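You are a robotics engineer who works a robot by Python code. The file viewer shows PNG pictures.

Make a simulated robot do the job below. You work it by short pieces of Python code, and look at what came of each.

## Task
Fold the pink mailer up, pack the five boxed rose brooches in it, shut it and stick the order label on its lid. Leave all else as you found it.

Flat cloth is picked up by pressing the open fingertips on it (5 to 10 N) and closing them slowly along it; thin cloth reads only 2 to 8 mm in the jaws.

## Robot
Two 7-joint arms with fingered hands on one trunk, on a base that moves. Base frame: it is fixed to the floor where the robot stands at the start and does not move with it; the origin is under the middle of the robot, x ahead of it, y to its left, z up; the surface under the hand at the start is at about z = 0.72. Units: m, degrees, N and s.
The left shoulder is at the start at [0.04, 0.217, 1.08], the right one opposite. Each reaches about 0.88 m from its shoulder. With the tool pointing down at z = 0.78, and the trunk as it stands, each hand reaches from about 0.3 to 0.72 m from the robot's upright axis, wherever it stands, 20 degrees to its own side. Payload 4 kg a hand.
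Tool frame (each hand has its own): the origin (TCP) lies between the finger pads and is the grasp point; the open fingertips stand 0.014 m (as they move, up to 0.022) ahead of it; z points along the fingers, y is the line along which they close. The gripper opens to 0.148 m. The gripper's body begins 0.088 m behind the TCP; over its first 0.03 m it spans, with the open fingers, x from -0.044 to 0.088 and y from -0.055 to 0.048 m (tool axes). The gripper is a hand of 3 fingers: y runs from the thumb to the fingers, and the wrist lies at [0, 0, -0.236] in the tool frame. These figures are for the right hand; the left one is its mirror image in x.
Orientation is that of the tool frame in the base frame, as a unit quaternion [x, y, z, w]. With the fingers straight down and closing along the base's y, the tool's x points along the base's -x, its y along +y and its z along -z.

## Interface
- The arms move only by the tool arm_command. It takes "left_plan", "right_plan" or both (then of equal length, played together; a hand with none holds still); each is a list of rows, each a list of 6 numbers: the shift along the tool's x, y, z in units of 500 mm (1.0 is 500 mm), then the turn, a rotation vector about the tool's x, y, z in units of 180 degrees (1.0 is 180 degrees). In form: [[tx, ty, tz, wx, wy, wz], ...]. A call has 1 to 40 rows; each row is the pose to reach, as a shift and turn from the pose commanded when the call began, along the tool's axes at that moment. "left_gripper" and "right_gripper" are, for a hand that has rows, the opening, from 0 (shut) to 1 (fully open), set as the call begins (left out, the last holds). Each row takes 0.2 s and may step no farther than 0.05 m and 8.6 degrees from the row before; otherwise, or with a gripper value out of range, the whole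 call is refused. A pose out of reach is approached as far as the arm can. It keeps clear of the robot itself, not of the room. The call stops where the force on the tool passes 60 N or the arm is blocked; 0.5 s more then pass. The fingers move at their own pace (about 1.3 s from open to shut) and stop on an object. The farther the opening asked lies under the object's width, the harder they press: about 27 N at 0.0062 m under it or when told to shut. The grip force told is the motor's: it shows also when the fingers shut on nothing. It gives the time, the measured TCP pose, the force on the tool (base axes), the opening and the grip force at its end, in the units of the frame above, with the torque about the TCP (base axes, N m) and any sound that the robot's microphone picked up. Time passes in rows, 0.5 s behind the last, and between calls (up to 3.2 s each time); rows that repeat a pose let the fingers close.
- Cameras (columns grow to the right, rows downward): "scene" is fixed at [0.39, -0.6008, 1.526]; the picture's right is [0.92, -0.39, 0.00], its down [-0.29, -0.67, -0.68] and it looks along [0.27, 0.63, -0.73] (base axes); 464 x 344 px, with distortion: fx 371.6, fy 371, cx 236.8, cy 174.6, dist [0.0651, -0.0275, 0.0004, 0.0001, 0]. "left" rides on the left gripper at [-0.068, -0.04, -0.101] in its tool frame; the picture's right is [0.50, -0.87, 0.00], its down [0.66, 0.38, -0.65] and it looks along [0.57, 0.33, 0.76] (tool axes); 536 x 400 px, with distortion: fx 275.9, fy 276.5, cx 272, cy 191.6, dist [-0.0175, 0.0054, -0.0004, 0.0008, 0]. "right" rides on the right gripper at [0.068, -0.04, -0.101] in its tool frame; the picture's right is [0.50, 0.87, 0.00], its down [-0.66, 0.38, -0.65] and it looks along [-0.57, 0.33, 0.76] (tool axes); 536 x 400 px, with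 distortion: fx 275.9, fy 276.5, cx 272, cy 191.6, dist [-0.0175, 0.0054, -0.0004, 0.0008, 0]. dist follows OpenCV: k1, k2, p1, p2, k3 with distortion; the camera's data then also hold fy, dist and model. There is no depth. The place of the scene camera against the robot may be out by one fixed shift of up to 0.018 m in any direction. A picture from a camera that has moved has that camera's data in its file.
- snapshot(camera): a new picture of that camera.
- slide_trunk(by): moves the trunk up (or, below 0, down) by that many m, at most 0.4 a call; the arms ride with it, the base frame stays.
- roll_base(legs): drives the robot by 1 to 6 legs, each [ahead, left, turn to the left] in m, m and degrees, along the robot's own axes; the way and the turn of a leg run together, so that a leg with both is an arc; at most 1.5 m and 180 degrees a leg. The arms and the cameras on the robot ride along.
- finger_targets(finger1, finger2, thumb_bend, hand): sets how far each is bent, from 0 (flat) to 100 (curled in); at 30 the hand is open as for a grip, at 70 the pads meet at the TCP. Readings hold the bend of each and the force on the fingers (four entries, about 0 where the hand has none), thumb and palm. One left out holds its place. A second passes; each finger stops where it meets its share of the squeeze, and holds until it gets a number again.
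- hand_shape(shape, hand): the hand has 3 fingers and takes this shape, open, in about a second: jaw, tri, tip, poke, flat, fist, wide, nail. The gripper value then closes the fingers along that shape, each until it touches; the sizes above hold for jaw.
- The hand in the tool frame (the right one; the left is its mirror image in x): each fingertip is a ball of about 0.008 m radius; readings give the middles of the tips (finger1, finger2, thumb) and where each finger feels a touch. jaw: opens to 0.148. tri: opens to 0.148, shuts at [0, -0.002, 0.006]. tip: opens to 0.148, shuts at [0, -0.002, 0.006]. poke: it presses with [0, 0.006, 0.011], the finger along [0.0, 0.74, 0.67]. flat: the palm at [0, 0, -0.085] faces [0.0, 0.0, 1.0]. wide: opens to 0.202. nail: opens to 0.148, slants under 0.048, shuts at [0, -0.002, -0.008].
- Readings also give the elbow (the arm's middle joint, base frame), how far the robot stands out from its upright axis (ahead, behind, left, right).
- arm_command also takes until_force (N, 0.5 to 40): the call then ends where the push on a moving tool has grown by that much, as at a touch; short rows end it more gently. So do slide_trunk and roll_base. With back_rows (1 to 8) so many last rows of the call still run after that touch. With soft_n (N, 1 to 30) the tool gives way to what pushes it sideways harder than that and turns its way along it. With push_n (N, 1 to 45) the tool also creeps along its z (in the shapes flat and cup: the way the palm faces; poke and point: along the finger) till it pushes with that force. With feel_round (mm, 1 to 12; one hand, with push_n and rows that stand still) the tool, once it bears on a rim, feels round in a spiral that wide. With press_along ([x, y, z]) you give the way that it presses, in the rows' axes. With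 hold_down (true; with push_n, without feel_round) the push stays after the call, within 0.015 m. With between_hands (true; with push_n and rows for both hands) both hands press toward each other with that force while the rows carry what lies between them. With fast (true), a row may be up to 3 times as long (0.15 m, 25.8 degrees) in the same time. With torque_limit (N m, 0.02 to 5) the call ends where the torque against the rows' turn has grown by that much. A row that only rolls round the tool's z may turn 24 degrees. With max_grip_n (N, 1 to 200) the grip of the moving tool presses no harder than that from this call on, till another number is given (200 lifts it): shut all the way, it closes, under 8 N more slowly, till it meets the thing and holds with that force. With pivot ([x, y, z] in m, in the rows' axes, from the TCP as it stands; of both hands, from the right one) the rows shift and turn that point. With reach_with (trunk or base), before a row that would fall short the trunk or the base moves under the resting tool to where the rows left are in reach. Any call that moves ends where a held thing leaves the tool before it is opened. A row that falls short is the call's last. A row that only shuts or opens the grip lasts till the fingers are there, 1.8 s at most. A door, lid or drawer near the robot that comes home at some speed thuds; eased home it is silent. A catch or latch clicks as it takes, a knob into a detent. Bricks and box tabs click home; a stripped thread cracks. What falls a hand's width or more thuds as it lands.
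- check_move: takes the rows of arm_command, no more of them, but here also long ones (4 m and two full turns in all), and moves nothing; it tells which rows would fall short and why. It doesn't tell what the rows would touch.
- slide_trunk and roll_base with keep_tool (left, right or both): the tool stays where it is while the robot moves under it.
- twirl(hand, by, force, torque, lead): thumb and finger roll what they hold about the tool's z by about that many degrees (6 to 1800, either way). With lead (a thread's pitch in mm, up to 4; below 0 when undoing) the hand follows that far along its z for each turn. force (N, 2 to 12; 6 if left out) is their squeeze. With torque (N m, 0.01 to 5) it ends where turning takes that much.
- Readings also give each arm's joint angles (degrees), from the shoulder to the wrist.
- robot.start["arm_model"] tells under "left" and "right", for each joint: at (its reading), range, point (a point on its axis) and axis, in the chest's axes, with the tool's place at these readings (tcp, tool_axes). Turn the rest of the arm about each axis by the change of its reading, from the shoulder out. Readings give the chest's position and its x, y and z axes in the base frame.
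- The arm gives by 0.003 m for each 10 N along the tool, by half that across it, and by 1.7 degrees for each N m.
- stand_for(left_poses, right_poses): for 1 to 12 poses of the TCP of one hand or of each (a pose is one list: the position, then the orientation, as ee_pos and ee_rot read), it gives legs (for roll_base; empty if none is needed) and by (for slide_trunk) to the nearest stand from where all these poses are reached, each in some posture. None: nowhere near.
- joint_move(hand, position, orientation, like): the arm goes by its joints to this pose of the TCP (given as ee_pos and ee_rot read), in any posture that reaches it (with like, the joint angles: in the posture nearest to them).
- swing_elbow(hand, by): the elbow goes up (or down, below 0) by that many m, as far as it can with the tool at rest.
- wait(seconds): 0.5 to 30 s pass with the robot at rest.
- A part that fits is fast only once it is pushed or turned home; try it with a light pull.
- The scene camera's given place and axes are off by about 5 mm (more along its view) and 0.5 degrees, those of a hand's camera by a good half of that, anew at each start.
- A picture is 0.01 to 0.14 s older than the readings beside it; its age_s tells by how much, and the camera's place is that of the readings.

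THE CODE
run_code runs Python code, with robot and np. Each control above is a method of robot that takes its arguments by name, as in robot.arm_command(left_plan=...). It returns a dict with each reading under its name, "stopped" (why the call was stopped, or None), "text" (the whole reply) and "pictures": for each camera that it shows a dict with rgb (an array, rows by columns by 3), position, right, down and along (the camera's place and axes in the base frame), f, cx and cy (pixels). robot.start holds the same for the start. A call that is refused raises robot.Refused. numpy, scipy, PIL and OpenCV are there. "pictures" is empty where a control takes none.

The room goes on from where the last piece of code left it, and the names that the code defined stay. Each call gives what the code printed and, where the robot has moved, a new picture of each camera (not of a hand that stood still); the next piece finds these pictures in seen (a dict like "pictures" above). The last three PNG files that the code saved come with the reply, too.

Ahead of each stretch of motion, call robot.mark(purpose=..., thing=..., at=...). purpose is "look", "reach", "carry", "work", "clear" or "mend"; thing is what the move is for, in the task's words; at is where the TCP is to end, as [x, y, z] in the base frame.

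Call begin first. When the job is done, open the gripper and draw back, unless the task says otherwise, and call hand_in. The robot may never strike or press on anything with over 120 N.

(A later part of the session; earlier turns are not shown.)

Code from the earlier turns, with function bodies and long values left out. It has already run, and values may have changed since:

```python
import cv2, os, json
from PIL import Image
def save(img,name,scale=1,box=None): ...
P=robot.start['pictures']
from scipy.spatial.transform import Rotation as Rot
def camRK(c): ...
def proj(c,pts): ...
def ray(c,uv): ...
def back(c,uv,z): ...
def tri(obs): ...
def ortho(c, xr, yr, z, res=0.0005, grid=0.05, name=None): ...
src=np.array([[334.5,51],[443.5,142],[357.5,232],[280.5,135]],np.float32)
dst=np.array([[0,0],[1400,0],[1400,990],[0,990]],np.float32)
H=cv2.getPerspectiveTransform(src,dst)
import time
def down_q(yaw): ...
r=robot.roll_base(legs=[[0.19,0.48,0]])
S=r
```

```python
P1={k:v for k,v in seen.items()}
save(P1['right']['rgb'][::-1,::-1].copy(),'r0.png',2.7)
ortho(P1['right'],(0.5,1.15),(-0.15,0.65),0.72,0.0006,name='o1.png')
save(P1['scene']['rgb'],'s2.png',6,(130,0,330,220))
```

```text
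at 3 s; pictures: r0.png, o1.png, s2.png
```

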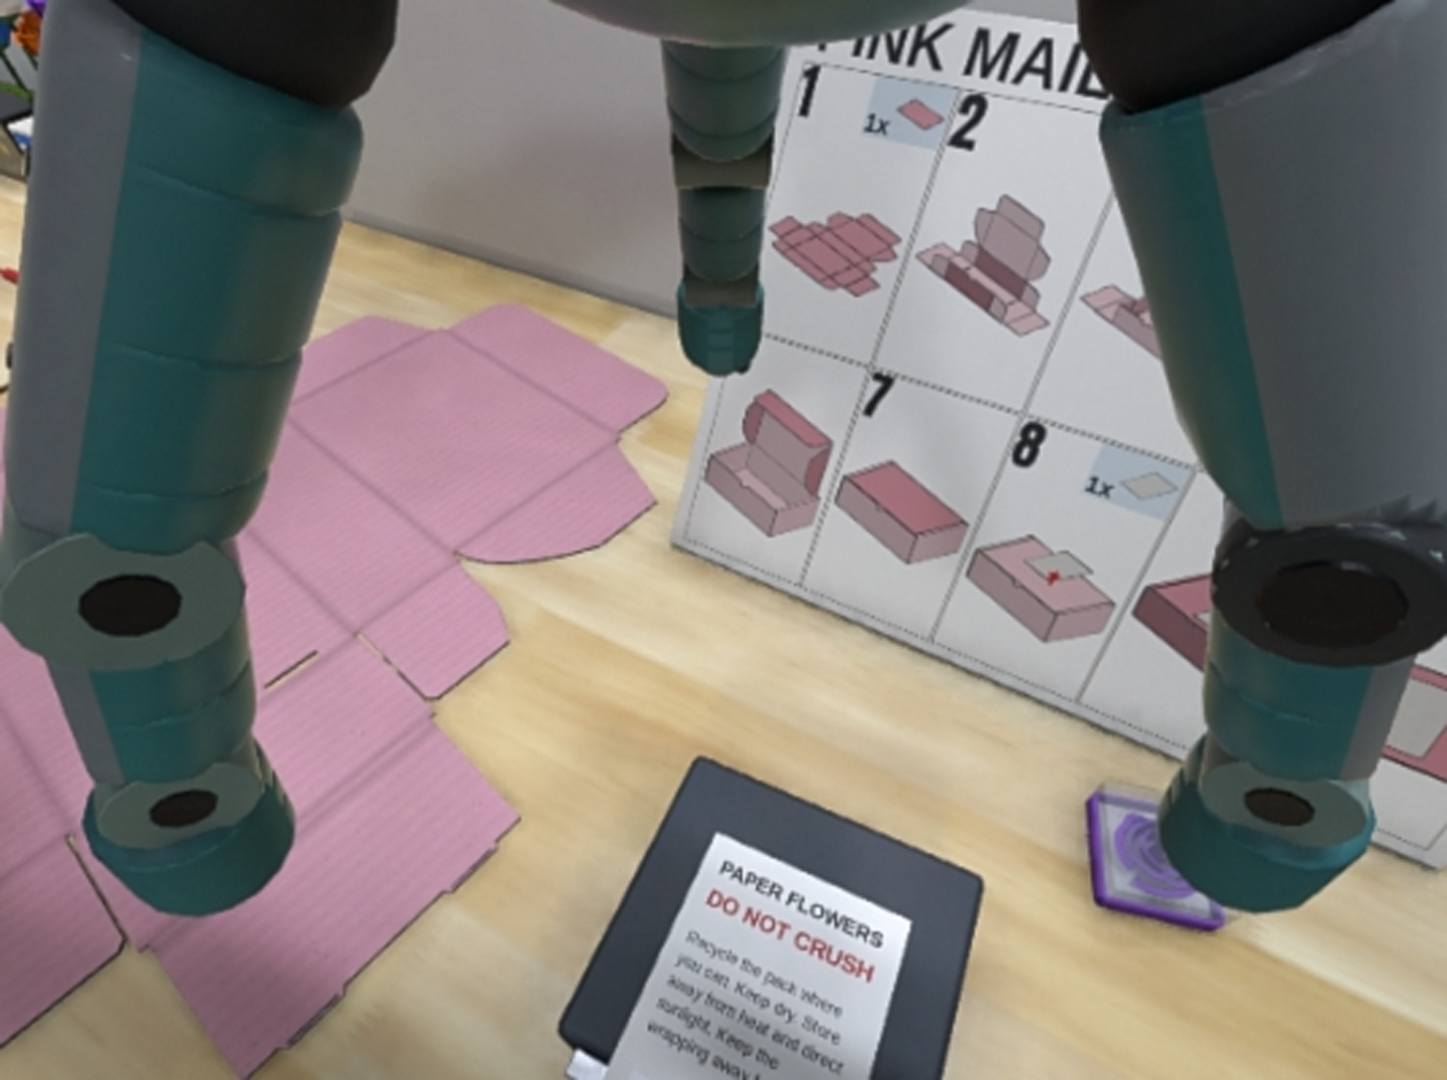

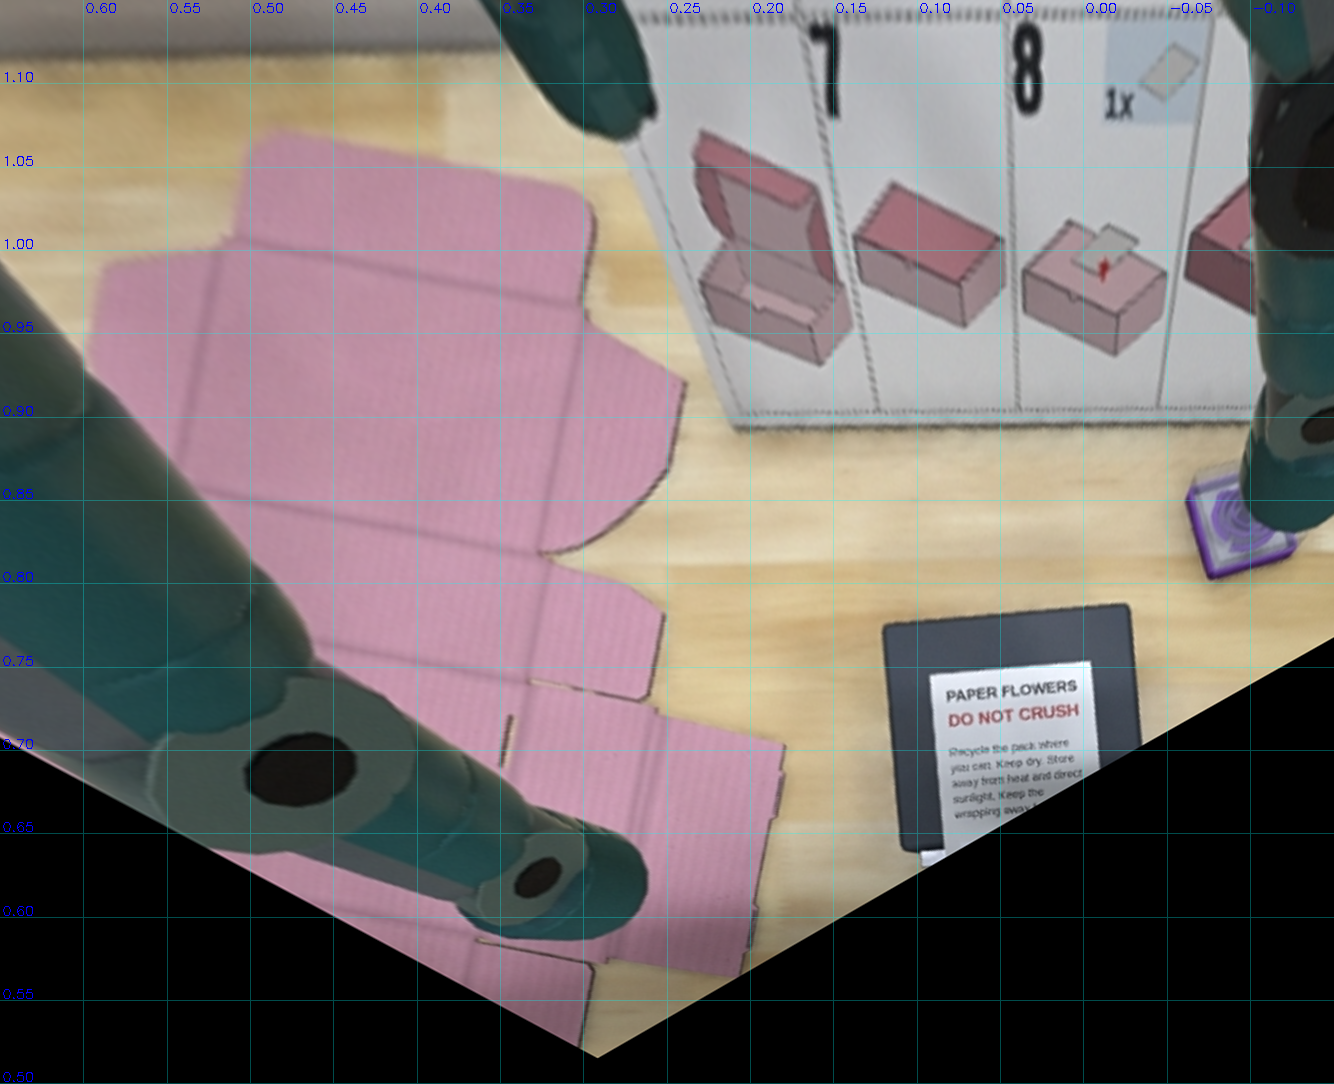

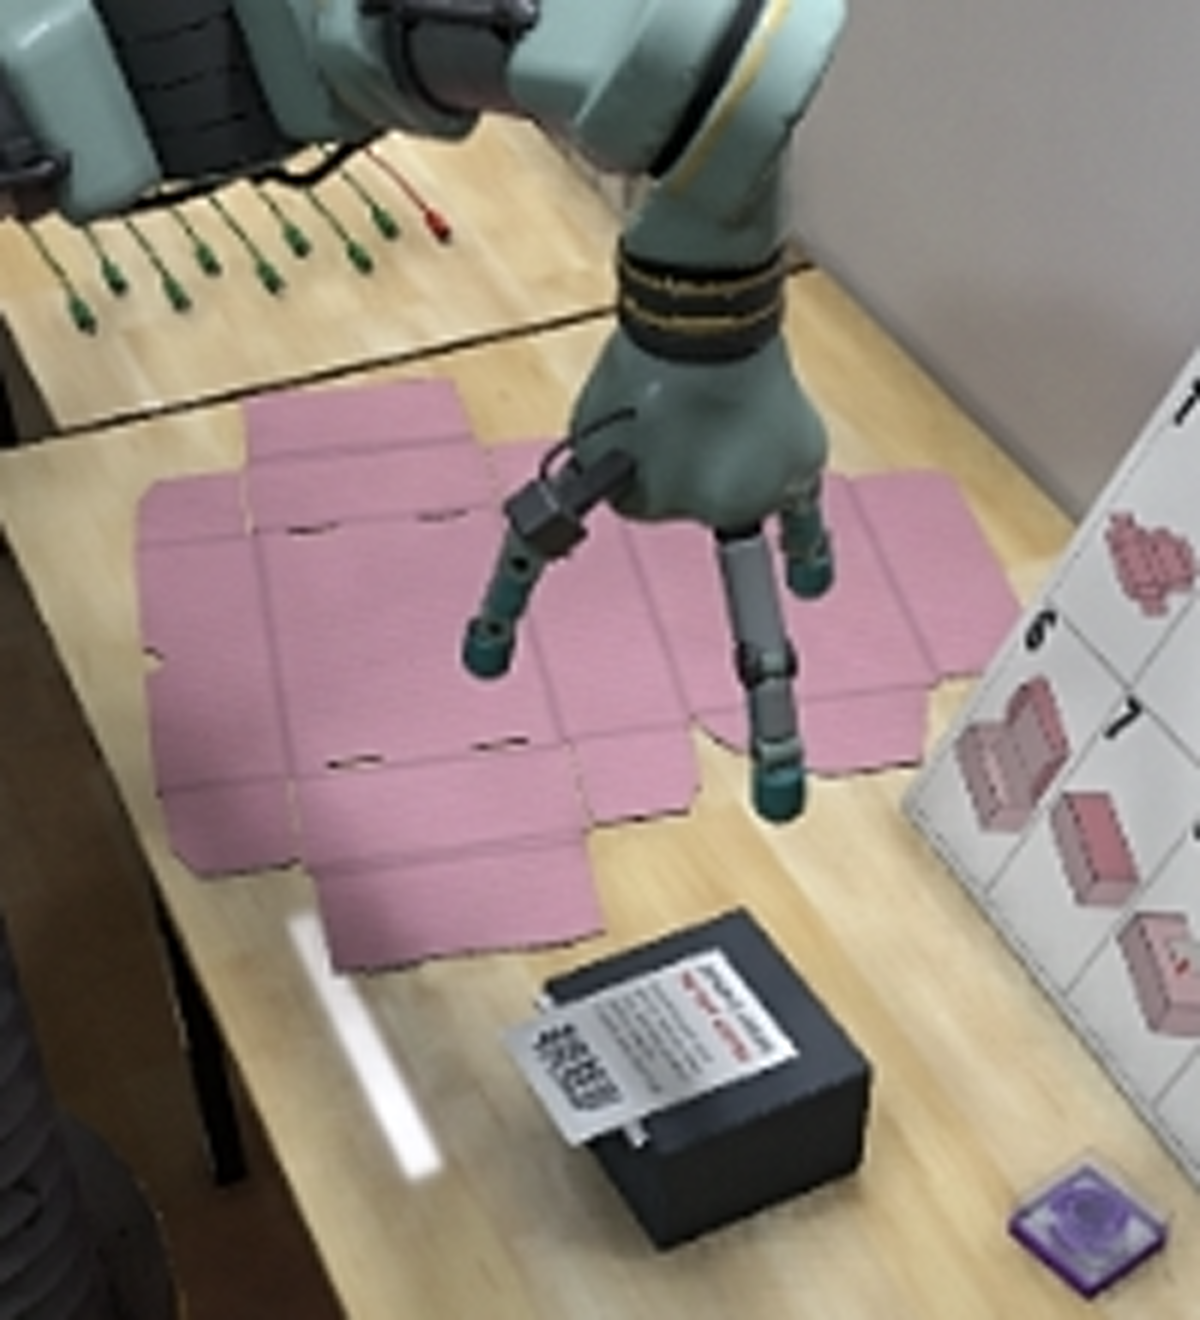

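```python
toolcam=dict(position=np.array([0.068,-0.04,-0.101]),right=np.array([0.5,0.866,0]),down=np.array([-0.655,0.378,-0.654]),along=np.array([-0.566,0.327,0.757]),f=275.9,fy=276.5,cx=272.,cy=191.6,dist=P1['right']['dist'])
def planehit(c,uv,n,d):
    v=ray(c,uv); t=(d-c['position']@n)/(v@n); return c['position']+v*t[:,None]
for w in (0.008,0.010):
    print('thumb',planehit(toolcam,[(37,175.5),(61,101)],np.array([1,0,0.]),w))
    p=planehit(toolcam,[(487,175.5),(467,100)],np.array([0.5,-0.866,0.]),w); print('f1',p@np.array([0.866,0.5,0]),p[:,2])
print(proj(toolcam,np.array(S['right_fingertips'])))
save(P1['right']['rgb'],'a.png',8,(400,40,536,200))
save(P1['right']['rgb'],'b.png',8,(225,245,325,400))
save(P1['scene']['rgb'],'c.png',14,(195,55,285,145))
```

```text
thumb [[ 0.008  -0.0676 -0.0512]
 [ 0.008  -0.0782 -0.0217]]
f1 [0.0636 0.0747] [-0.0486 -0.017 ]
thumb [[ 0.01   -0.0667 -0.0529]
 [ 0.01   -0.0769 -0.0243]]
f1 [0.0628 0.0735] [-0.0503 -0.0197]
[[457.4673  82.5275]
 [272.7904 267.8264]
 [ 92.6734  85.0423]]
at 3 s; pictures: a.png, b.png, c.png
```

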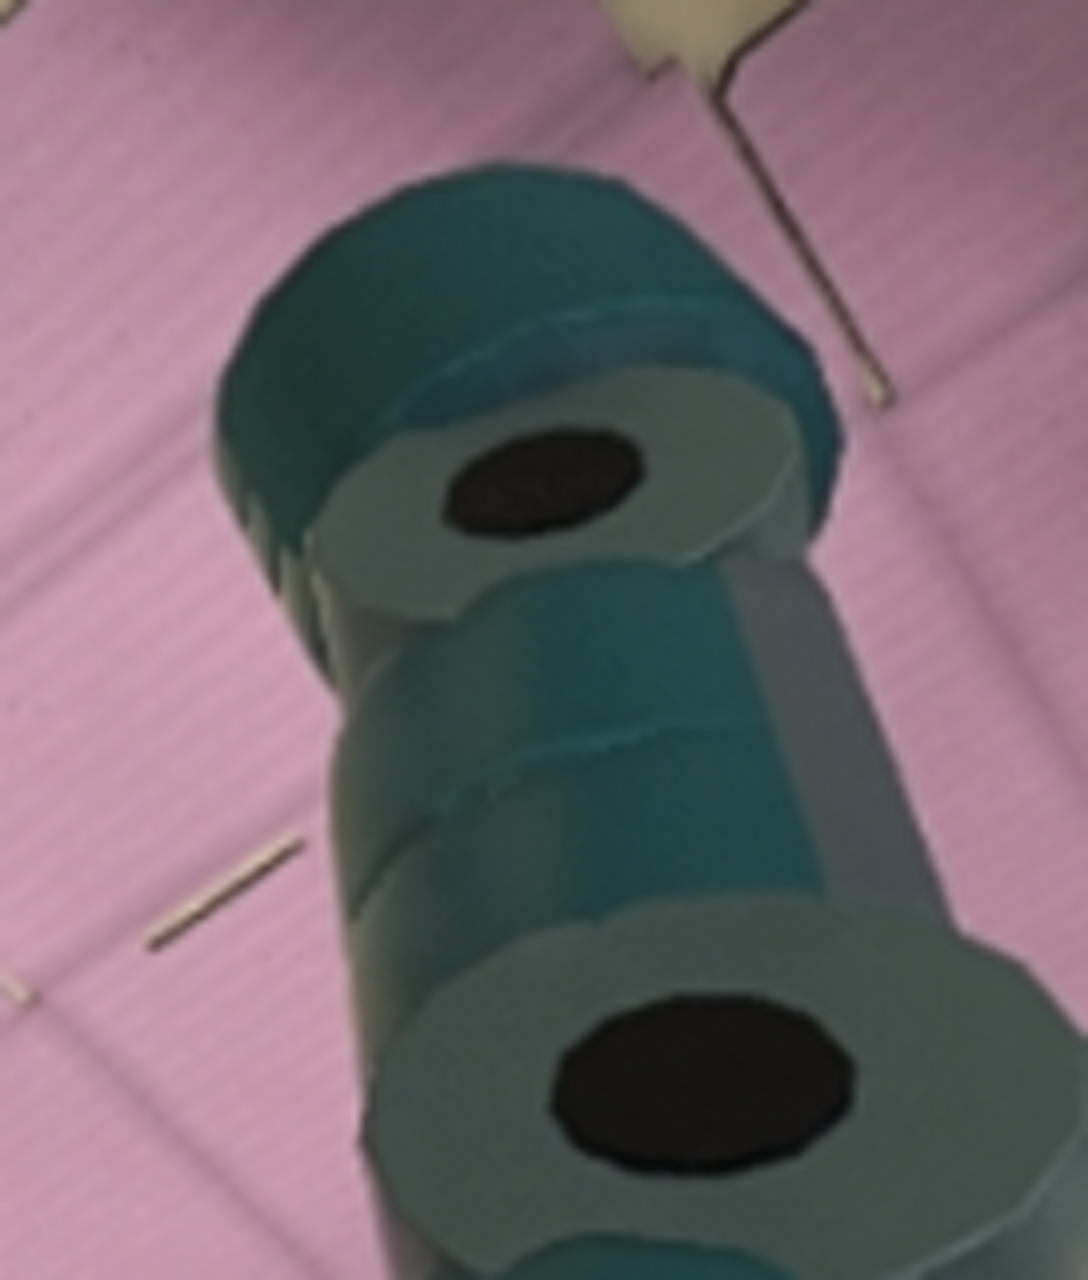

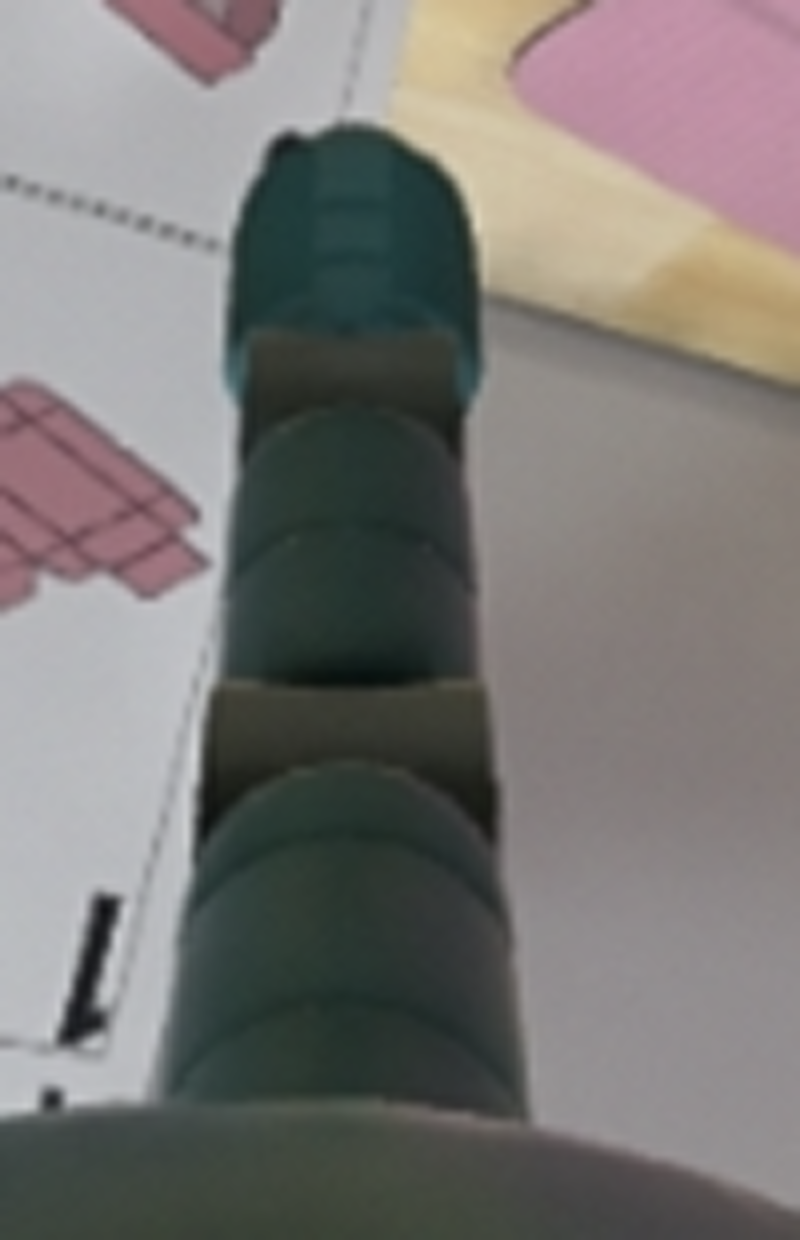

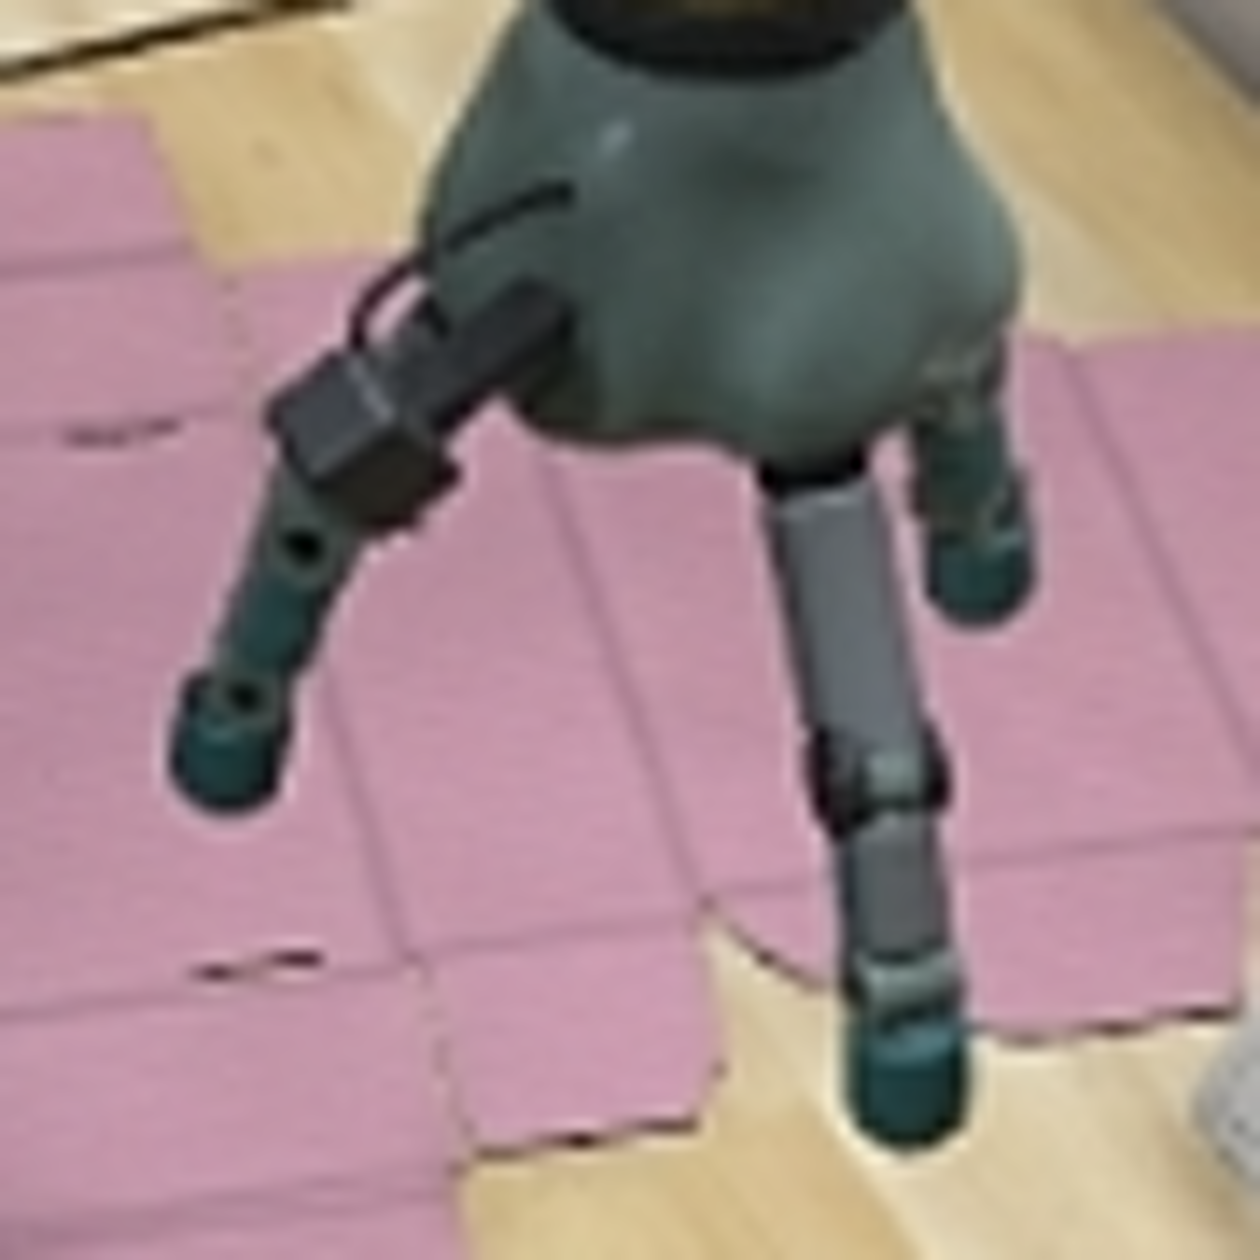

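```python
from scipy.spatial.transform import Slerp
from scipy.optimize import least_squares
def pose(h,s=None):
    s=s or S
    return np.array(s[h+'_ee_pos'],float),Rot.from_quat(s[h+'_ee_rot'])
def frame(z,y):
    z=np.array(z,float); z/=np.linalg.norm(z); y=np.array(y,float); y=y-z*(y@z); y/=np.linalg.norm(y)
    return Rot.from_matrix(np.c_[np.cross(y,z),y,z])
def dense(p0,R0,wps,smooth=0.0):
    # wps: list of (p,R); gives a finely sampled path with rounded corners
    Ps=[np.array(p0)];Rs=[R0]
    for p,R in wps:
        p=np.array(p,float); R=Rs[-1] if R is None else R
        a=(Rs[-1].inv()*R).magnitude(); d=np.linalg.norm(p-Ps[-1])
        n=max(1,int(np.ceil(max(d/0.002,a/np.radians(0.4)))))
        sl=Slerp([0,1],Rot.concatenate([Rs[-1],R])); pa=Ps[-1]
        for t in np.arange(1,n+1)/n: Ps.append(pa+(p-pa)*t); Rs.append(sl(t))
    Ps=np.array(Ps); Q=np.array([r.as_quat() for r in Rs])
    for i in range(1,len(Q)):
        if Q[i]@Q[i-1]<0: Q[i]*=-1
    k=int(smooth/0.002)
    if k>0 and len(Ps)>4:
        A=np.c_[Ps,Q]; B=A.copy()
        for i in range(len(A)):
            m=min(k,i,len(A)-1-i); B[i]=A[i-m:i+m+1].mean(0)
        Ps=B[:,:3];Q=B[:,3:]
    return Ps,Rot.from_quat(Q)
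def cost(Ps,Rs,step,deg):
    if len(Ps)<2: return np.zeros(1)
    d=np.linalg.norm(np.diff(Ps,axis=0),axis=1)/step
    a=np.degrees((Rs[:-1].inv()*Rs[1:]).magnitude())/deg
    return np.r_[0,np.cumsum(np.maximum(np.maximum(d,a),1e-9))]
def sample(Ps,Rs,c,n,ease):
    t=np.arange(1,n+1)/n
    if ease and n>=5: t=t-0.35*np.sin(2*np.pi*t)/(2*np.pi)
    s=np.clip(t*c[-1],0,c[-1]); sl=Slerp(c,Rs)
    return [(np.array([np.interp(x,c,Ps[:,k]) for k in range(3)]),sl(x)) for x in s]
def plan(left=None,right=None,step=0.03,deg=6,smooth=0.03,n=None,ease=True,start=None):
    D={}
    for h,w in (('left',left),('right',right)):
        if w is None: continue
        p0,R0=start[h] if start else pose(h)
        Ps,Rs=dense(p0,R0,w,smooth); D[h]=(Ps,Rs,cost(Ps,Rs,step,deg))
    n=n or max(1,int(np.ceil(max(v[2][-1] for v in D.values())-1e-6)))
    return {h:sample(*v,n,ease) for h,v in D.items()}
def torows(h,seq,base=None):
    p0,R0=base or pose(h)
    return [list(map(float,np.r_[R0.inv().apply(p-p0)/0.5,(R0.inv()*R).as_rotvec()/np.pi])) for p,R in seq]
LOG=[]
def brief(r,hands=('left','right')):
    print('t',r.get('t'),'stopped:',r['stopped'],{k:v for k,v in r.items() if 'sound' in k or 'hear' in k})
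    for h in hands:
        print(' ',h,'pos',r[h+'_ee_pos'],'F',r[h+'_force'],'M',r[h+'_moment'],'w',r[h+'_gripper_width'],'gf',r[h+'_gripper_force'],'ff',r[h+'_finger forces'],'q',r[h+'_joint angles'])
    known=('t','trunk','robot x','stands','chest','left_','right_')
    for l in r['text'].split('\n'):
        if not l.startswith(known) or 'touch' in l or 'mean' in l: print('   |',l)
def upd(r,hands=('left','right'),quiet=False):
    global S
    S=r; LOG.append({k:v for k,v in r.items() if k!='pictures'})
    if not quiet: brief(r,hands)
    return r
def run(pl,quiet=False,**kw):
    n=len(next(iter(pl.values())))
    for i in range(0,n,40):
        a={h+'_plan':torows(h,seq[i:i+40]) for h,seq in pl.items()}
        r=upd(robot.arm_command(**a,**kw),tuple(pl),quiet)
        if r['stopped']: break
    return r
def check(pl,base=None):
    n=len(next(iter(pl.values()))); idx=np.unique(np.linspace(0,n-1,min(n,40)).round().astype(int))
    print(robot.check_move(**{h+'_plan':torows(h,[seq[i] for i in idx]) for h,seq in pl.items()})['text'])
AM=robot.start['arm_model']
def fk(h,q,s=None):
    s=s or S; m=AM[h]; R=np.eye(3); t=np.zeros(3); pts=[]
    for a,p,d in zip(m['axis'],m['point'],np.radians(np.array(q)-np.array(m['at']))):
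        p=np.array(p); a=np.array(a)/np.linalg.norm(a); pts.append(R@p+t)
        Ri=Rot.from_rotvec(a*d).as_matrix(); t=t+R@(p-Ri@p); R=R@Ri
    C=np.array(s['chest axes']).T; c=np.array(s['chest position'])
    return C@(R@np.array(m['tcp'])+t)+c, Rot.from_matrix(C@R@np.array(m['tool_axes']).T), np.array(pts)@C.T+c
def ik(h,p,R,q0,s=None,w=0.0003):
    rg=np.array(AM[h]['range']); q0=np.clip(np.array(q0,float),rg[:,0]+0.5,rg[:,1]-0.5)
    def f(q):
        a,b,_=fk(h,q,s); return np.r_[(a-p)*10,(b*R.inv()).as_rotvec()*2,(q-q0)*w]
    o=least_squares(f,q0,bounds=(rg[:,0],rg[:,1]),x_scale=30,max_nfev=40); return o.x,np.linalg.norm(o.fun[:6])
for h in ('left','right'):
    a,b,pts=fk(h,S[h+'_joint angles']); print(a,pose(h)[0],np.degrees((b.inv()*pose(h)[1]).magnitude())); print(pts)
# table height from the two right-camera views and the scene camera
print(tri([(P['right'],(399.3,309.5)),(P1['right'],(535.5-670/2.7,399.5-548/2.7))]))
yaw=np.radians(-11.2); V=np.array([np.cos(yaw),np.sin(yaw),0]); U=np.array([-np.sin(yaw),np.cos(yaw),0]); Z=np.array([0,0,1.])
C0=np.array([0.686,0.468,0.72])
t=np.radians(25)
Rr=frame(V*np.sin(t)-Z*np.cos(t),V)
pl=plan(left=[(C0+0.04*V+0.03*U+0.13*Z,None)],right=[(C0-0.15*V-0.0*U+0.12*Z,Rr)])
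print(len(pl['left'])); check(pl)
```

```text
[0.5689 0.8961 0.921 ] [0.5737 0.8955 0.917 ] 0.3294422329816739
[[0.2308 0.6245 1.0808]
 [0.2311 0.6947 1.0807]
 [0.2576 0.8008 1.0738]
 [0.3472 1.042  1.0673]
 [0.4307 1.0115 1.0975]
 [0.5684 0.8966 1.1567]
 [0.5685 0.8965 1.1017]]
[0.69   0.0661 0.9805] [0.6946 0.0661 0.978 ] 0.3528117301061266
[[0.2294 0.3317 1.0809]
 [0.2291 0.2615 1.081 ]
 [0.3344 0.2864 1.098 ]
 [0.5858 0.3159 1.1446]
 [0.6383 0.2424 1.1702]
 [0.6895 0.0665 1.2161]
 [0.6897 0.0664 1.1611]]
(array([0.8858, 0.2043, 0.729 ]), [0.0019098775741840934, 0.0019098775741839904])
18
right hand would fall short: row 7, 8, 9, 10, 11, 12, 13, 14, 15, 16, 17, 18 (row 7: the arm would meet the robot's body; short by 0.029 m and 6.0 degrees; another posture of the arm reaches the last pose; with reach_with the robot looks for a place from which the rows are in reach)
left fingertips at the last pose, as now bent (base frame): [[0.801, 0.53, 0.846], [0.659, 0.53, 0.846], [0.729, 0.407, 0.846]]
right fingertips at the last pose, as now bent (base frame): [[0.591, 0.558, 0.853], [0.563, 0.419, 0.853], [0.468, 0.51, 0.801]]
at 3 s; pictures: scene
```

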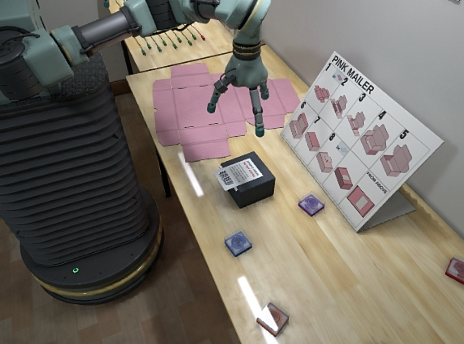

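```python
def ikall(h,p,R,s=None,n=40,seed=0):
    rg=np.array(AM[h]['range']); rng=np.random.default_rng(seed); out=[]
    for i in range(n):
        q,e=ik(h,p,R,rng.uniform(rg[:,0]*0.8+rg[:,1]*0.2,rg[:,1]*0.8+rg[:,0]*0.2),s,w=0.00005)
        if e<0.01: out.append((q,fk(h,q,s)[2][3],np.min(np.minimum(q-rg[:,0],rg[:,1]-q))))
    return out
def trunk(dz,dx=0,dy=0):
    s=dict(S); s['chest position']=list(np.array(S['chest position'])+[dx,dy,dz]); return s
t0=time.time()
for dz in (0,0.12):
    print('dz',dz)
    for q,e,m in sorted(ikall('right',C0-0.15*V+0.01*Z,Rr,trunk(dz),30),key=lambda o:o[1][1]): print(q.round(0),e.round(2),round(m))
print(time.time()-t0)
```

```text
dz 0
[  60.    4.  -93.  125.  149.  161. -130.] [0.55 0.26 0.9 ] 3
[  65.    4.  -98.  125.  164.  148. -114.] [0.56 0.26 0.92] 0
[  88.   -3. -118.  125. -158.  108.  -68.] [0.59 0.31 1.05] 6
[  90.   -5. -120.  125. -155.  104.  -65.] [0.59 0.32 1.07] 9
[  91.   -5. -120.  125. -155.  104.  -64.] [0.59 0.32 1.07] 9
[   1.  -23.  -41.  125.   29. -159.   95.] [0.26 0.42 0.75] 0
[   1.  -23.  -41.  125.   29. -159.   95.] [0.26 0.42 0.75] 0
[   1.  -23.  -41.  125.   29. -159.   95.] [0.26 0.42 0.75] 0
[   1.  -23.  -41.  125.   29. -159.   95.] [0.26 0.42 0.75] 0
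[   1.  -23.  -41.  125.   29. -159.   95.] [0.26 0.42 0.75] 0
[   1.  -23.  -41.  125.   29. -159.   95.] [0.26 0.42 0.75] 0
[   1.  -23.  -41.  125.   29. -159.   95.] [0.26 0.42 0.75] 0
[   1.  -23.  -41.  125.   29. -159.   95.] [0.26 0.42 0.75] 0
[   1.  -23.  -41.  125.   29. -159.   95.] [0.26 0.42 0.75] 0
[   1.  -23.  -41.  125.   29. -159.   95.] [0.26 0.42 0.75] 0
[   1.  -23.  -41.  125.   29. -159.   95.] [0.26 0.42 0.75] 0
[   1.  -23.  -41.  125.   29. -159.   95.] [0.26 0.42 0.75] 0
[   1.  -23.  -41.  125.   29. -159.   95.] [0.26 0.42 0.75] 0
[   1.  -23.  -41.  125.   29. -159.   95.] [0.26 0.42 0.75] 0
dz 0.12
[  43.    8.  -94.  111.  149.  134. -121.] [0.48 0.24 0.93] 15
[  53.    6. -105.  111.   72. -125.  164.] [0.52 0.25 0.97] 8
[  22.    5.  -71.  111.  123.  142. -155.] [0.38 0.26 0.87] 17
[  20.    4.  -68.  111.   50. -141.  132.] [0.36 0.26 0.86] 23
[   2.   -7.  -47.  111.   20. -128.   95.] [0.26 0.33 0.84] 16
[  77.   -8. -133.  111. -164.   95.  -60.] [0.58 0.33 1.1 ] 0
[   1.   -8.  -47.  111.   20. -128.   94.] [0.26 0.33 0.84] 15
[   1.   -8.  -47.  111.   20. -127.   94.] [0.26 0.33 0.84] 15
[   0.   -9.  -46.  111.   18. -126.   91.] [0.25 0.34 0.84] 14
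[   0.   -9.  -45.  111.   17. -126.   91.] [0.25 0.34 0.84] 14
[  80.  -10. -136.  111. -162.   91.  -56.] [0.58 0.34 1.11] 2
[  80.  -10. -136.  111. -161.   91.  -55.] [0.58 0.34 1.11] 3
[ -10.  -21.  -33.  111.   -2. -110.   66.] [0.2  0.41 0.87] 2
[ -10.  -21.  -32.  111.   -3. -109.   64.] [0.19 0.41 0.87] 2
[ -11.  -23.  -31.  111.   -5. -107.   62.] [0.19 0.42 0.87] 0
[ -11.  -23.  -31.  111.   -5. -107.   62.] [0.19 0.42 0.87] 0
[ -11.  -23.  -31.  111.   -5. -107.   62.] [0.19 0.42 0.87] 0
[ -11.  -23.  -31.  111.   -5. -107.   62.] [0.19 0.42 0.87] 0
[ -11.  -23.  -31.  111.   -5. -107.   62.] [0.19 0.42 0.87] 0
[ -11.  -23.  -31.  111.   -5. -107.   62.] [0.19 0.42 0.87] 0
[ -11.  -23.  -31.  111.   -5. -107.   62.] [0.19 0.42 0.87] 0
[ -11.  -23.  -31.  111.   -5. -107.   62.] [0.19 0.42 0.87] 0
13.017308235168457
at 3 s; pictures: none, as the robot has not moved
```

```python
def rod(a,t):
    K=np.array([[0,-a[2],a[1]],[a[2],0,-a[0]],[-a[1],a[0],0]]); return np.eye(3)+np.sin(t)*K+(1-np.cos(t))*K@K
AMn={h:dict(ax=np.array(m['axis'])/np.linalg.norm(m['axis'],axis=1,keepdims=True),pt=np.array(m['point']),at=np.array(m['at']),tcp=np.array(m['tcp']),T=np.array(m['tool_axes']).T,rg=np.array(m['range'])) for h,m in AM.items()}
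def fkj(h,q,s):
    m=AMn[h]; R=np.eye(3); t=np.zeros(3); pts=[];axs=[]
    for a,p,d in zip(m['ax'],m['pt'],np.radians(q-m['at'])):
        pts.append(R@p+t); axs.append(R@a); Ri=rod(a,d); t=t+R@(p-Ri@p); R=R@Ri
    C=np.array(s['chest axes']).T; c=np.array(s['chest position'])
    return C@(R@m['tcp']+t)+c, C@R@m['T'], np.array(pts)@C.T+c, np.array(axs)@C.T
def ikf(h,p,R,q0,s=None,it=60,cen=0.0):
    s=s or S; rg=AMn[h]['rg']; q=np.array(q0,float); Rm=R.as_matrix()
    for i in range(it):
        a,b,pts,axs=fkj(h,q,s)
        e=np.r_[p-a,0.25*Rot.from_matrix(Rm@b.T).as_rotvec()]
        if np.linalg.norm(e)<2e-4 and (cen==0 or i>it-3): break
        J=np.r_[np.cross(axs,a-pts).T,0.25*axs.T]
        Ji=J.T@np.linalg.inv(J@J.T+1e-4*np.eye(6)); dq=Ji@e
        if cen and i<it-6:
            x=(q-rg.mean(1))/((rg[:,1]-rg[:,0])/2); dq+=(np.eye(7)-Ji@J)@(-cen*x**5)
        dq=np.degrees(dq); dq*=min(1,20/max(1e-9,np.abs(dq).max()))
        q=np.clip(q+dq,rg[:,0],rg[:,1])
    return q,np.linalg.norm(e)
def ikall(h,p,R,s=None,n=30,seed=0,cen=0.15):
    s=s or S; rg=AMn[h]['rg']; rng=np.random.default_rng(seed); out=[]
    for i in range(n):
        q,e=ikf(h,p,R,rng.uniform(rg[:,0]*0.85+rg[:,1]*0.15,rg[:,1]*0.85+rg[:,0]*0.15),s,cen=cen)
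        if e<0.002 and not any(np.abs(q-o[0]).max()<12 for o in out): out.append((q,fkj(h,q,s)[2][3],np.min(np.minimum(q-rg[:,0],rg[:,1]-q))))
    return sorted(out,key=lambda o:-o[2])
def show(h,p,R,s=None,k=6):
    for q,e,m in ikall(h,p,R,s)[:k]: print('   ',q.round(0),e.round(2),round(m))
s1=trunk(0.1)
def tilt(d,t): t=np.radians(t); return frame(d*np.sin(t)-Z*np.cos(t),d*np.cos(t)+Z*np.sin(t))
for nm,h,p,R in [('R press y=U','right',C0+0.03*V-0.03*U+0.02*Z,tilt(U,0)),('R press y=V','right',C0+0.03*V-0.03*U+0.02*Z,tilt(V,0)),('R side','right',C0-0.28*U+0.01*Z,tilt(U,25)),
   ('L front','left',C0-0.15*V+0.07*U+0.01*Z,tilt(V,25)),('L side','left',C0+0.28*U+0.01*Z,tilt(-U,25)),('L back ear','left',C0+0.2*U+0.115*V+0.01*Z,tilt(-U,25)),('L press','left',C0+0.03*U+0.02*Z,tilt(-U,0))]:
    print(nm); show(h,p,R,s1)
```

```text
R press y=U
    [ 70.  13. -96.  75. 100. -90.  12.] [0.57 0.2  1.05] 36
    [  58.   12.  -74.   75.   93. -108.   14.] [0.54 0.21 1.  ] 35
    [  71.   13.  -97.   75. -132.   89.  140.] [0.57 0.21 1.06] 32
    [  46.    6.  -49.   75.   83. -128.   13.] [0.5  0.25 0.94] 29
    [  79.   11. -112.   75. -116.   75.  147.] [0.58 0.22 1.1 ] 25
    [ 34. -13. -13.  75. 119. 144.  61.] [0.45 0.35 0.9 ] 10
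R press y=V
    [ 66.  13. -89.  75.  98. -96. 103.] [0.56 0.2  1.04] 36
    [  77.   12. -108.   75.  104.  -79.  100.] [0.58 0.21 1.09] 35
    [  77.   12. -109.   75. -119.   78. -124.] [0.58 0.21 1.09] 35
    [  55.   11.  -68.   75.   91. -113.  104.] [0.53 0.22 0.98] 34
    [  34.  -16.   -9.   75.   48. -143.   81.] [0.45 0.36 0.91] 7
R side
    [  17.   39.  -16.   96.   99. -108.  -26.] [0.34 0.04 0.91] 48
    [ 25.  50. -37.  96. 100. -87. -29.] [ 0.35 -0.01  0.97] 48
    [ 51.  60. -79.  96. 104. -60. -35.] [ 0.39 -0.04  1.05] 48
    [  33.   55.  -51.   96. -122.   77.  105.] [ 0.37 -0.03  1.  ] 42
    [  70.   59. -107.   96.  -95.   46.  116.] [ 0.42 -0.04  1.1 ] 40
    [  24.   50.  -35.   96. -132.   89.   99.] [ 0.35 -0.01  0.96] 32
L front
    [  -4.    2.  -26.  128.   37. -124.   56.] [0.23 0.69 0.81] 16
    [   1.   11.  -35.  128.   43. -125.   70.] [0.26 0.75 0.82] 16
    [  44.   33.  -90.  128.   55. -111.  118.] [0.46 0.86 0.95] 16
    [  40.   32.  -86.  128.  161.  112. -138.] [0.44 0.86 0.93] 3
L side
    [  60.   38.  -75.   56. -106.   85.   64.] [0.5  0.89 1.03] 54
    [  48.   32.  -42.   56.  107. -106.  -59.] [0.48 0.87 0.98] 54
    [ 69.  38. -96.  56. -86.  75.  65.] [0.51 0.9  1.07] 51
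    [ 53.  36. -58.  56. 115. -95. -62.] [0.49 0.88 1.01] 49
    [  43.   25.  -23.   56.   99. -118.  -56.] [0.48 0.84 0.95] 46
    [  54.   36.  -60.   56. -120.   94.   61.] [0.49 0.89 1.01] 44
L back ear
L press
    [  64.   12.  -86.   78.   96. -100.   -4.] [0.56 0.74 1.02] 35
    [  73.   11. -101.   78. -129.   86.  124.] [0.58 0.74 1.07] 34
    [  74.   11. -104.   78.  102.  -84.   -6.] [0.58 0.73 1.07] 34
    [  53.    9.  -68.   78.   90. -116.   -3.] [0.53 0.73 0.97] 32
    [ 33. -12. -21.  78. 122. 147.  44.] [0.45 0.61 0.9 ] 11
    [  31.  -19.  -10.   78.   47. -146.  -28.] [0.43 0.57 0.9 ] 4
at 3 s; pictures: none, as the robot has not moved
```

```python
pR=C0+0.03*V-0.03*U+0.17*Z; RR=tilt(U,0)
qR,e=ikf('right',pR,RR,[70,13,-96,75,100,-90,12],s1); print(qR.round(0),e)
pL=C0-0.165*V+0.075*U+0.13*Z; RL=tilt(V,25)
qL,e=ikf('left',pL,RL,[44,33,-90,128,55,-111,118],s1); print(qL.round(0),e)
for h,q1 in (('right',qR),('left',qL)):
    q0=np.array(S[h+'_joint angles'])
    for t in np.linspace(0,1,9):
        a,b,pts,_=fkj(h,q0+(q1-q0)*t,s1); print(h,a.round(2),b[:,2].round(1),pts[3].round(2))
show('right',pR,RR,s1,10); show('left',pL,RL,s1,10)
print(tri([(P['scene'],(334.5,51)),(P1['right'],(535.5-790/2.7,399.5+30/2.7))]))
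```

```text
[  85.   17.  -93.   86.  118. -103.   23.] 7.651134891545315e-06
[  56.   31.  -84.  144.   89. -138.  143.] 0.011398589060292995
right [0.69 0.07 1.08] [ 0. -0. -1.] [0.59 0.32 1.24]
right [ 0.65 -0.08  1.23] [-0.  -0.7 -0.8] [0.59 0.3  1.24]
right [ 0.62 -0.11  1.45] [-0.1 -1.  -0.1] [0.59 0.28 1.24]
right [0.6  0.02 1.65] [-0.1 -0.8  0.6] [0.59 0.27 1.24]
right [0.63 0.27 1.73] [-0.  -0.1  1. ] [0.59 0.25 1.23]
right [0.69 0.52 1.63] [0.2 0.7 0.7] [0.59 0.24 1.21]
right [0.74 0.65 1.37] [0.3 1.  0. ] [0.59 0.22 1.19]
right [0.75 0.61 1.09] [ 0.2  0.7 -0.7] [0.59 0.21 1.17]
right [0.71 0.43 0.89] [ 0. -0. -1.] [0.59 0.18 1.15]
left [0.57 0.9  1.02] [ 0. -0. -1.] [0.35 1.04 1.17]
left [0.6  0.76 1.  ] [ 0.1 -0.4 -0.9] [0.38 1.03 1.15]
left [0.58 0.62 1.04] [ 0.  -0.8 -0.6] [0.41 1.01 1.13]
left [0.58 0.52 1.12] [ 0.  -1.  -0.2] [0.43 0.99 1.11]
left [0.63 0.49 1.16] [ 0.3 -0.9  0.1] [0.45 0.97 1.09]
left [0.68 0.49 1.11] [ 0.6 -0.8  0. ] [0.47 0.95 1.07]
left [0.68 0.5  0.99] [ 0.7 -0.6 -0.4] [0.49 0.92 1.04]
left [0.61 0.54 0.89] [ 0.6 -0.3 -0.8] [0.5  0.89 1.02]
left [0.55 0.58 0.85] [ 0.4 -0.1 -0.9] [0.5  0.86 1.  ]
    [  84.   17.  -90.   86.  118. -106.   24.] [0.58 0.18 1.14] 40
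    [  86.   17.  -94.   86. -125.  102.  139.] [0.59 0.18 1.15] 33
    [ 102.   12. -121.   86.  -95.   75.  148.] [0.59 0.21 1.24] 24
(array([1.0338, 0.2107, 0.9871]), [0.00944225514159878, 0.009442255141598634])
at 3 s; pictures: none, as the robot has not moved
```

```python
robot.mark(purpose="reach",thing="pink mailer",at=list(map(float,pR)))
upd(robot.slide_trunk(by=0.15))
qR,e=ikf('right',pR,RR,[70,13,-90,75,100,-95,12]); print(qR.round(0),e)
try:
    upd(robot.joint_move(hand='right',position=pR.tolist(),orientation=RR.as_quat().tolist(),like=qR.tolist()))
except robot.Refused as ex: print('refused',ex)
```

```text
t 6.0 stopped: None {}
  left pos [0.5742, 0.8965, 1.065] F [0.3, 0.0, -0.4] M [0.0, 0.01, -0.02] w 0.1479 gf 0.0 ff [0.1, 0.1, 0.0, 0.1, 0.0, 0.0] q [74.7, 75.9, -57.1, 115.8, -137.7, 137.9, -102.8]
  right pos [0.6959, 0.065, 1.1266] F [-0.7, -0.4, -0.3] M [0.02, 0.0, 0.02] w 0.148 gf 0.1 ff [0.0, 0.1, 0.0, 0.0, 0.0, 0.0] q [98.9, -13.4, 78.5, 85.3, 34.7, 131.1, -31.4]
[  78.   16.  -90.   84.  111. -103.   22.] 0.00011421468752846053
t 15.2 stopped: None {}
  left pos [0.5731, 0.896, 1.0674] F [0.2, 0.2, 1.0] M [0.02, 0.02, 0.03] w 0.1479 gf 0.0 ff [0.0, 0.0, 0.1, 0.0, 0.0, 0.1] q [75.3, 75.8, -57.1, 115.9, -137.9, 138.5, -103.1]
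  right pos [0.7107, 0.4338, 0.8888] F [0.4, 0.6, -0.4] M [-0.01, -0.01, 0.0] w 0.148 gf 0.0 ff [0.0, 0.0, 0.0, 0.0, 0.0, 0.1] q [78.2, 16.3, -90.5, 85.2, 111.1, -103.0, 22.5]
at 15 s; pictures: scene, right, left
```

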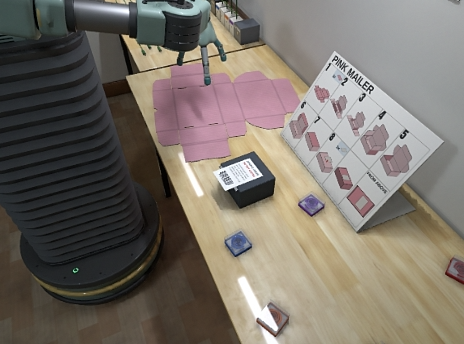

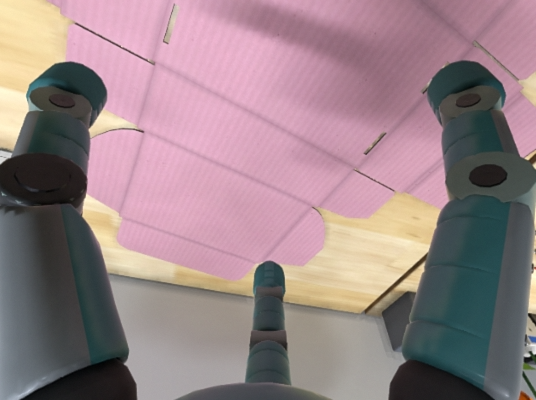

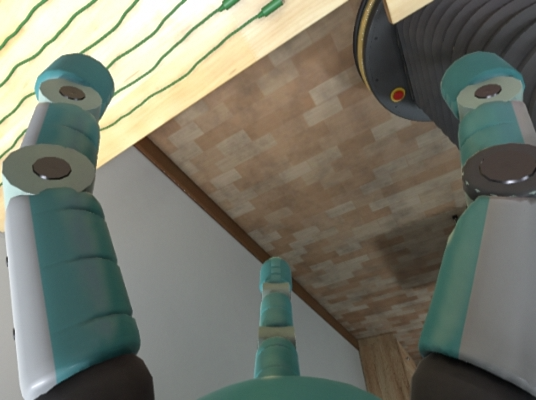

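```python
P2=dict(seen)
ortho(P2['right'],(0.5,1.12),(0.18,0.82),0.72,0.0005,name='o1.png')
save(P2['right']['rgb'],'r0.png',2.7)
# slit ends seen in both right-camera views
a1=lambda x,y:(535.5-x/2.7,399.5-y/2.7)
print(tri([(P1['right'],a1(360,635)),(P2['right'],(154.5,63.3))]))
print(tri([(P1['right'],a1(458,553)),(P2['right'],(143,131))]))
print(tri([(P1['right'],a1(316,652)),(P2['right'],(167,43))]))
```

```text
(array([0.7414, 0.3285, 0.7228]), [0.0003688050028959927, 0.00036880500289609703])
(array([0.8165, 0.3212, 0.724 ]), [0.00024576547152555623, 0.00024576547152539474])
(array([0.7196, 0.3387, 0.7259]), [0.0003597360508682425, 0.00035973605086830153])
at 15 s; pictures: o1.png, r0.png
```

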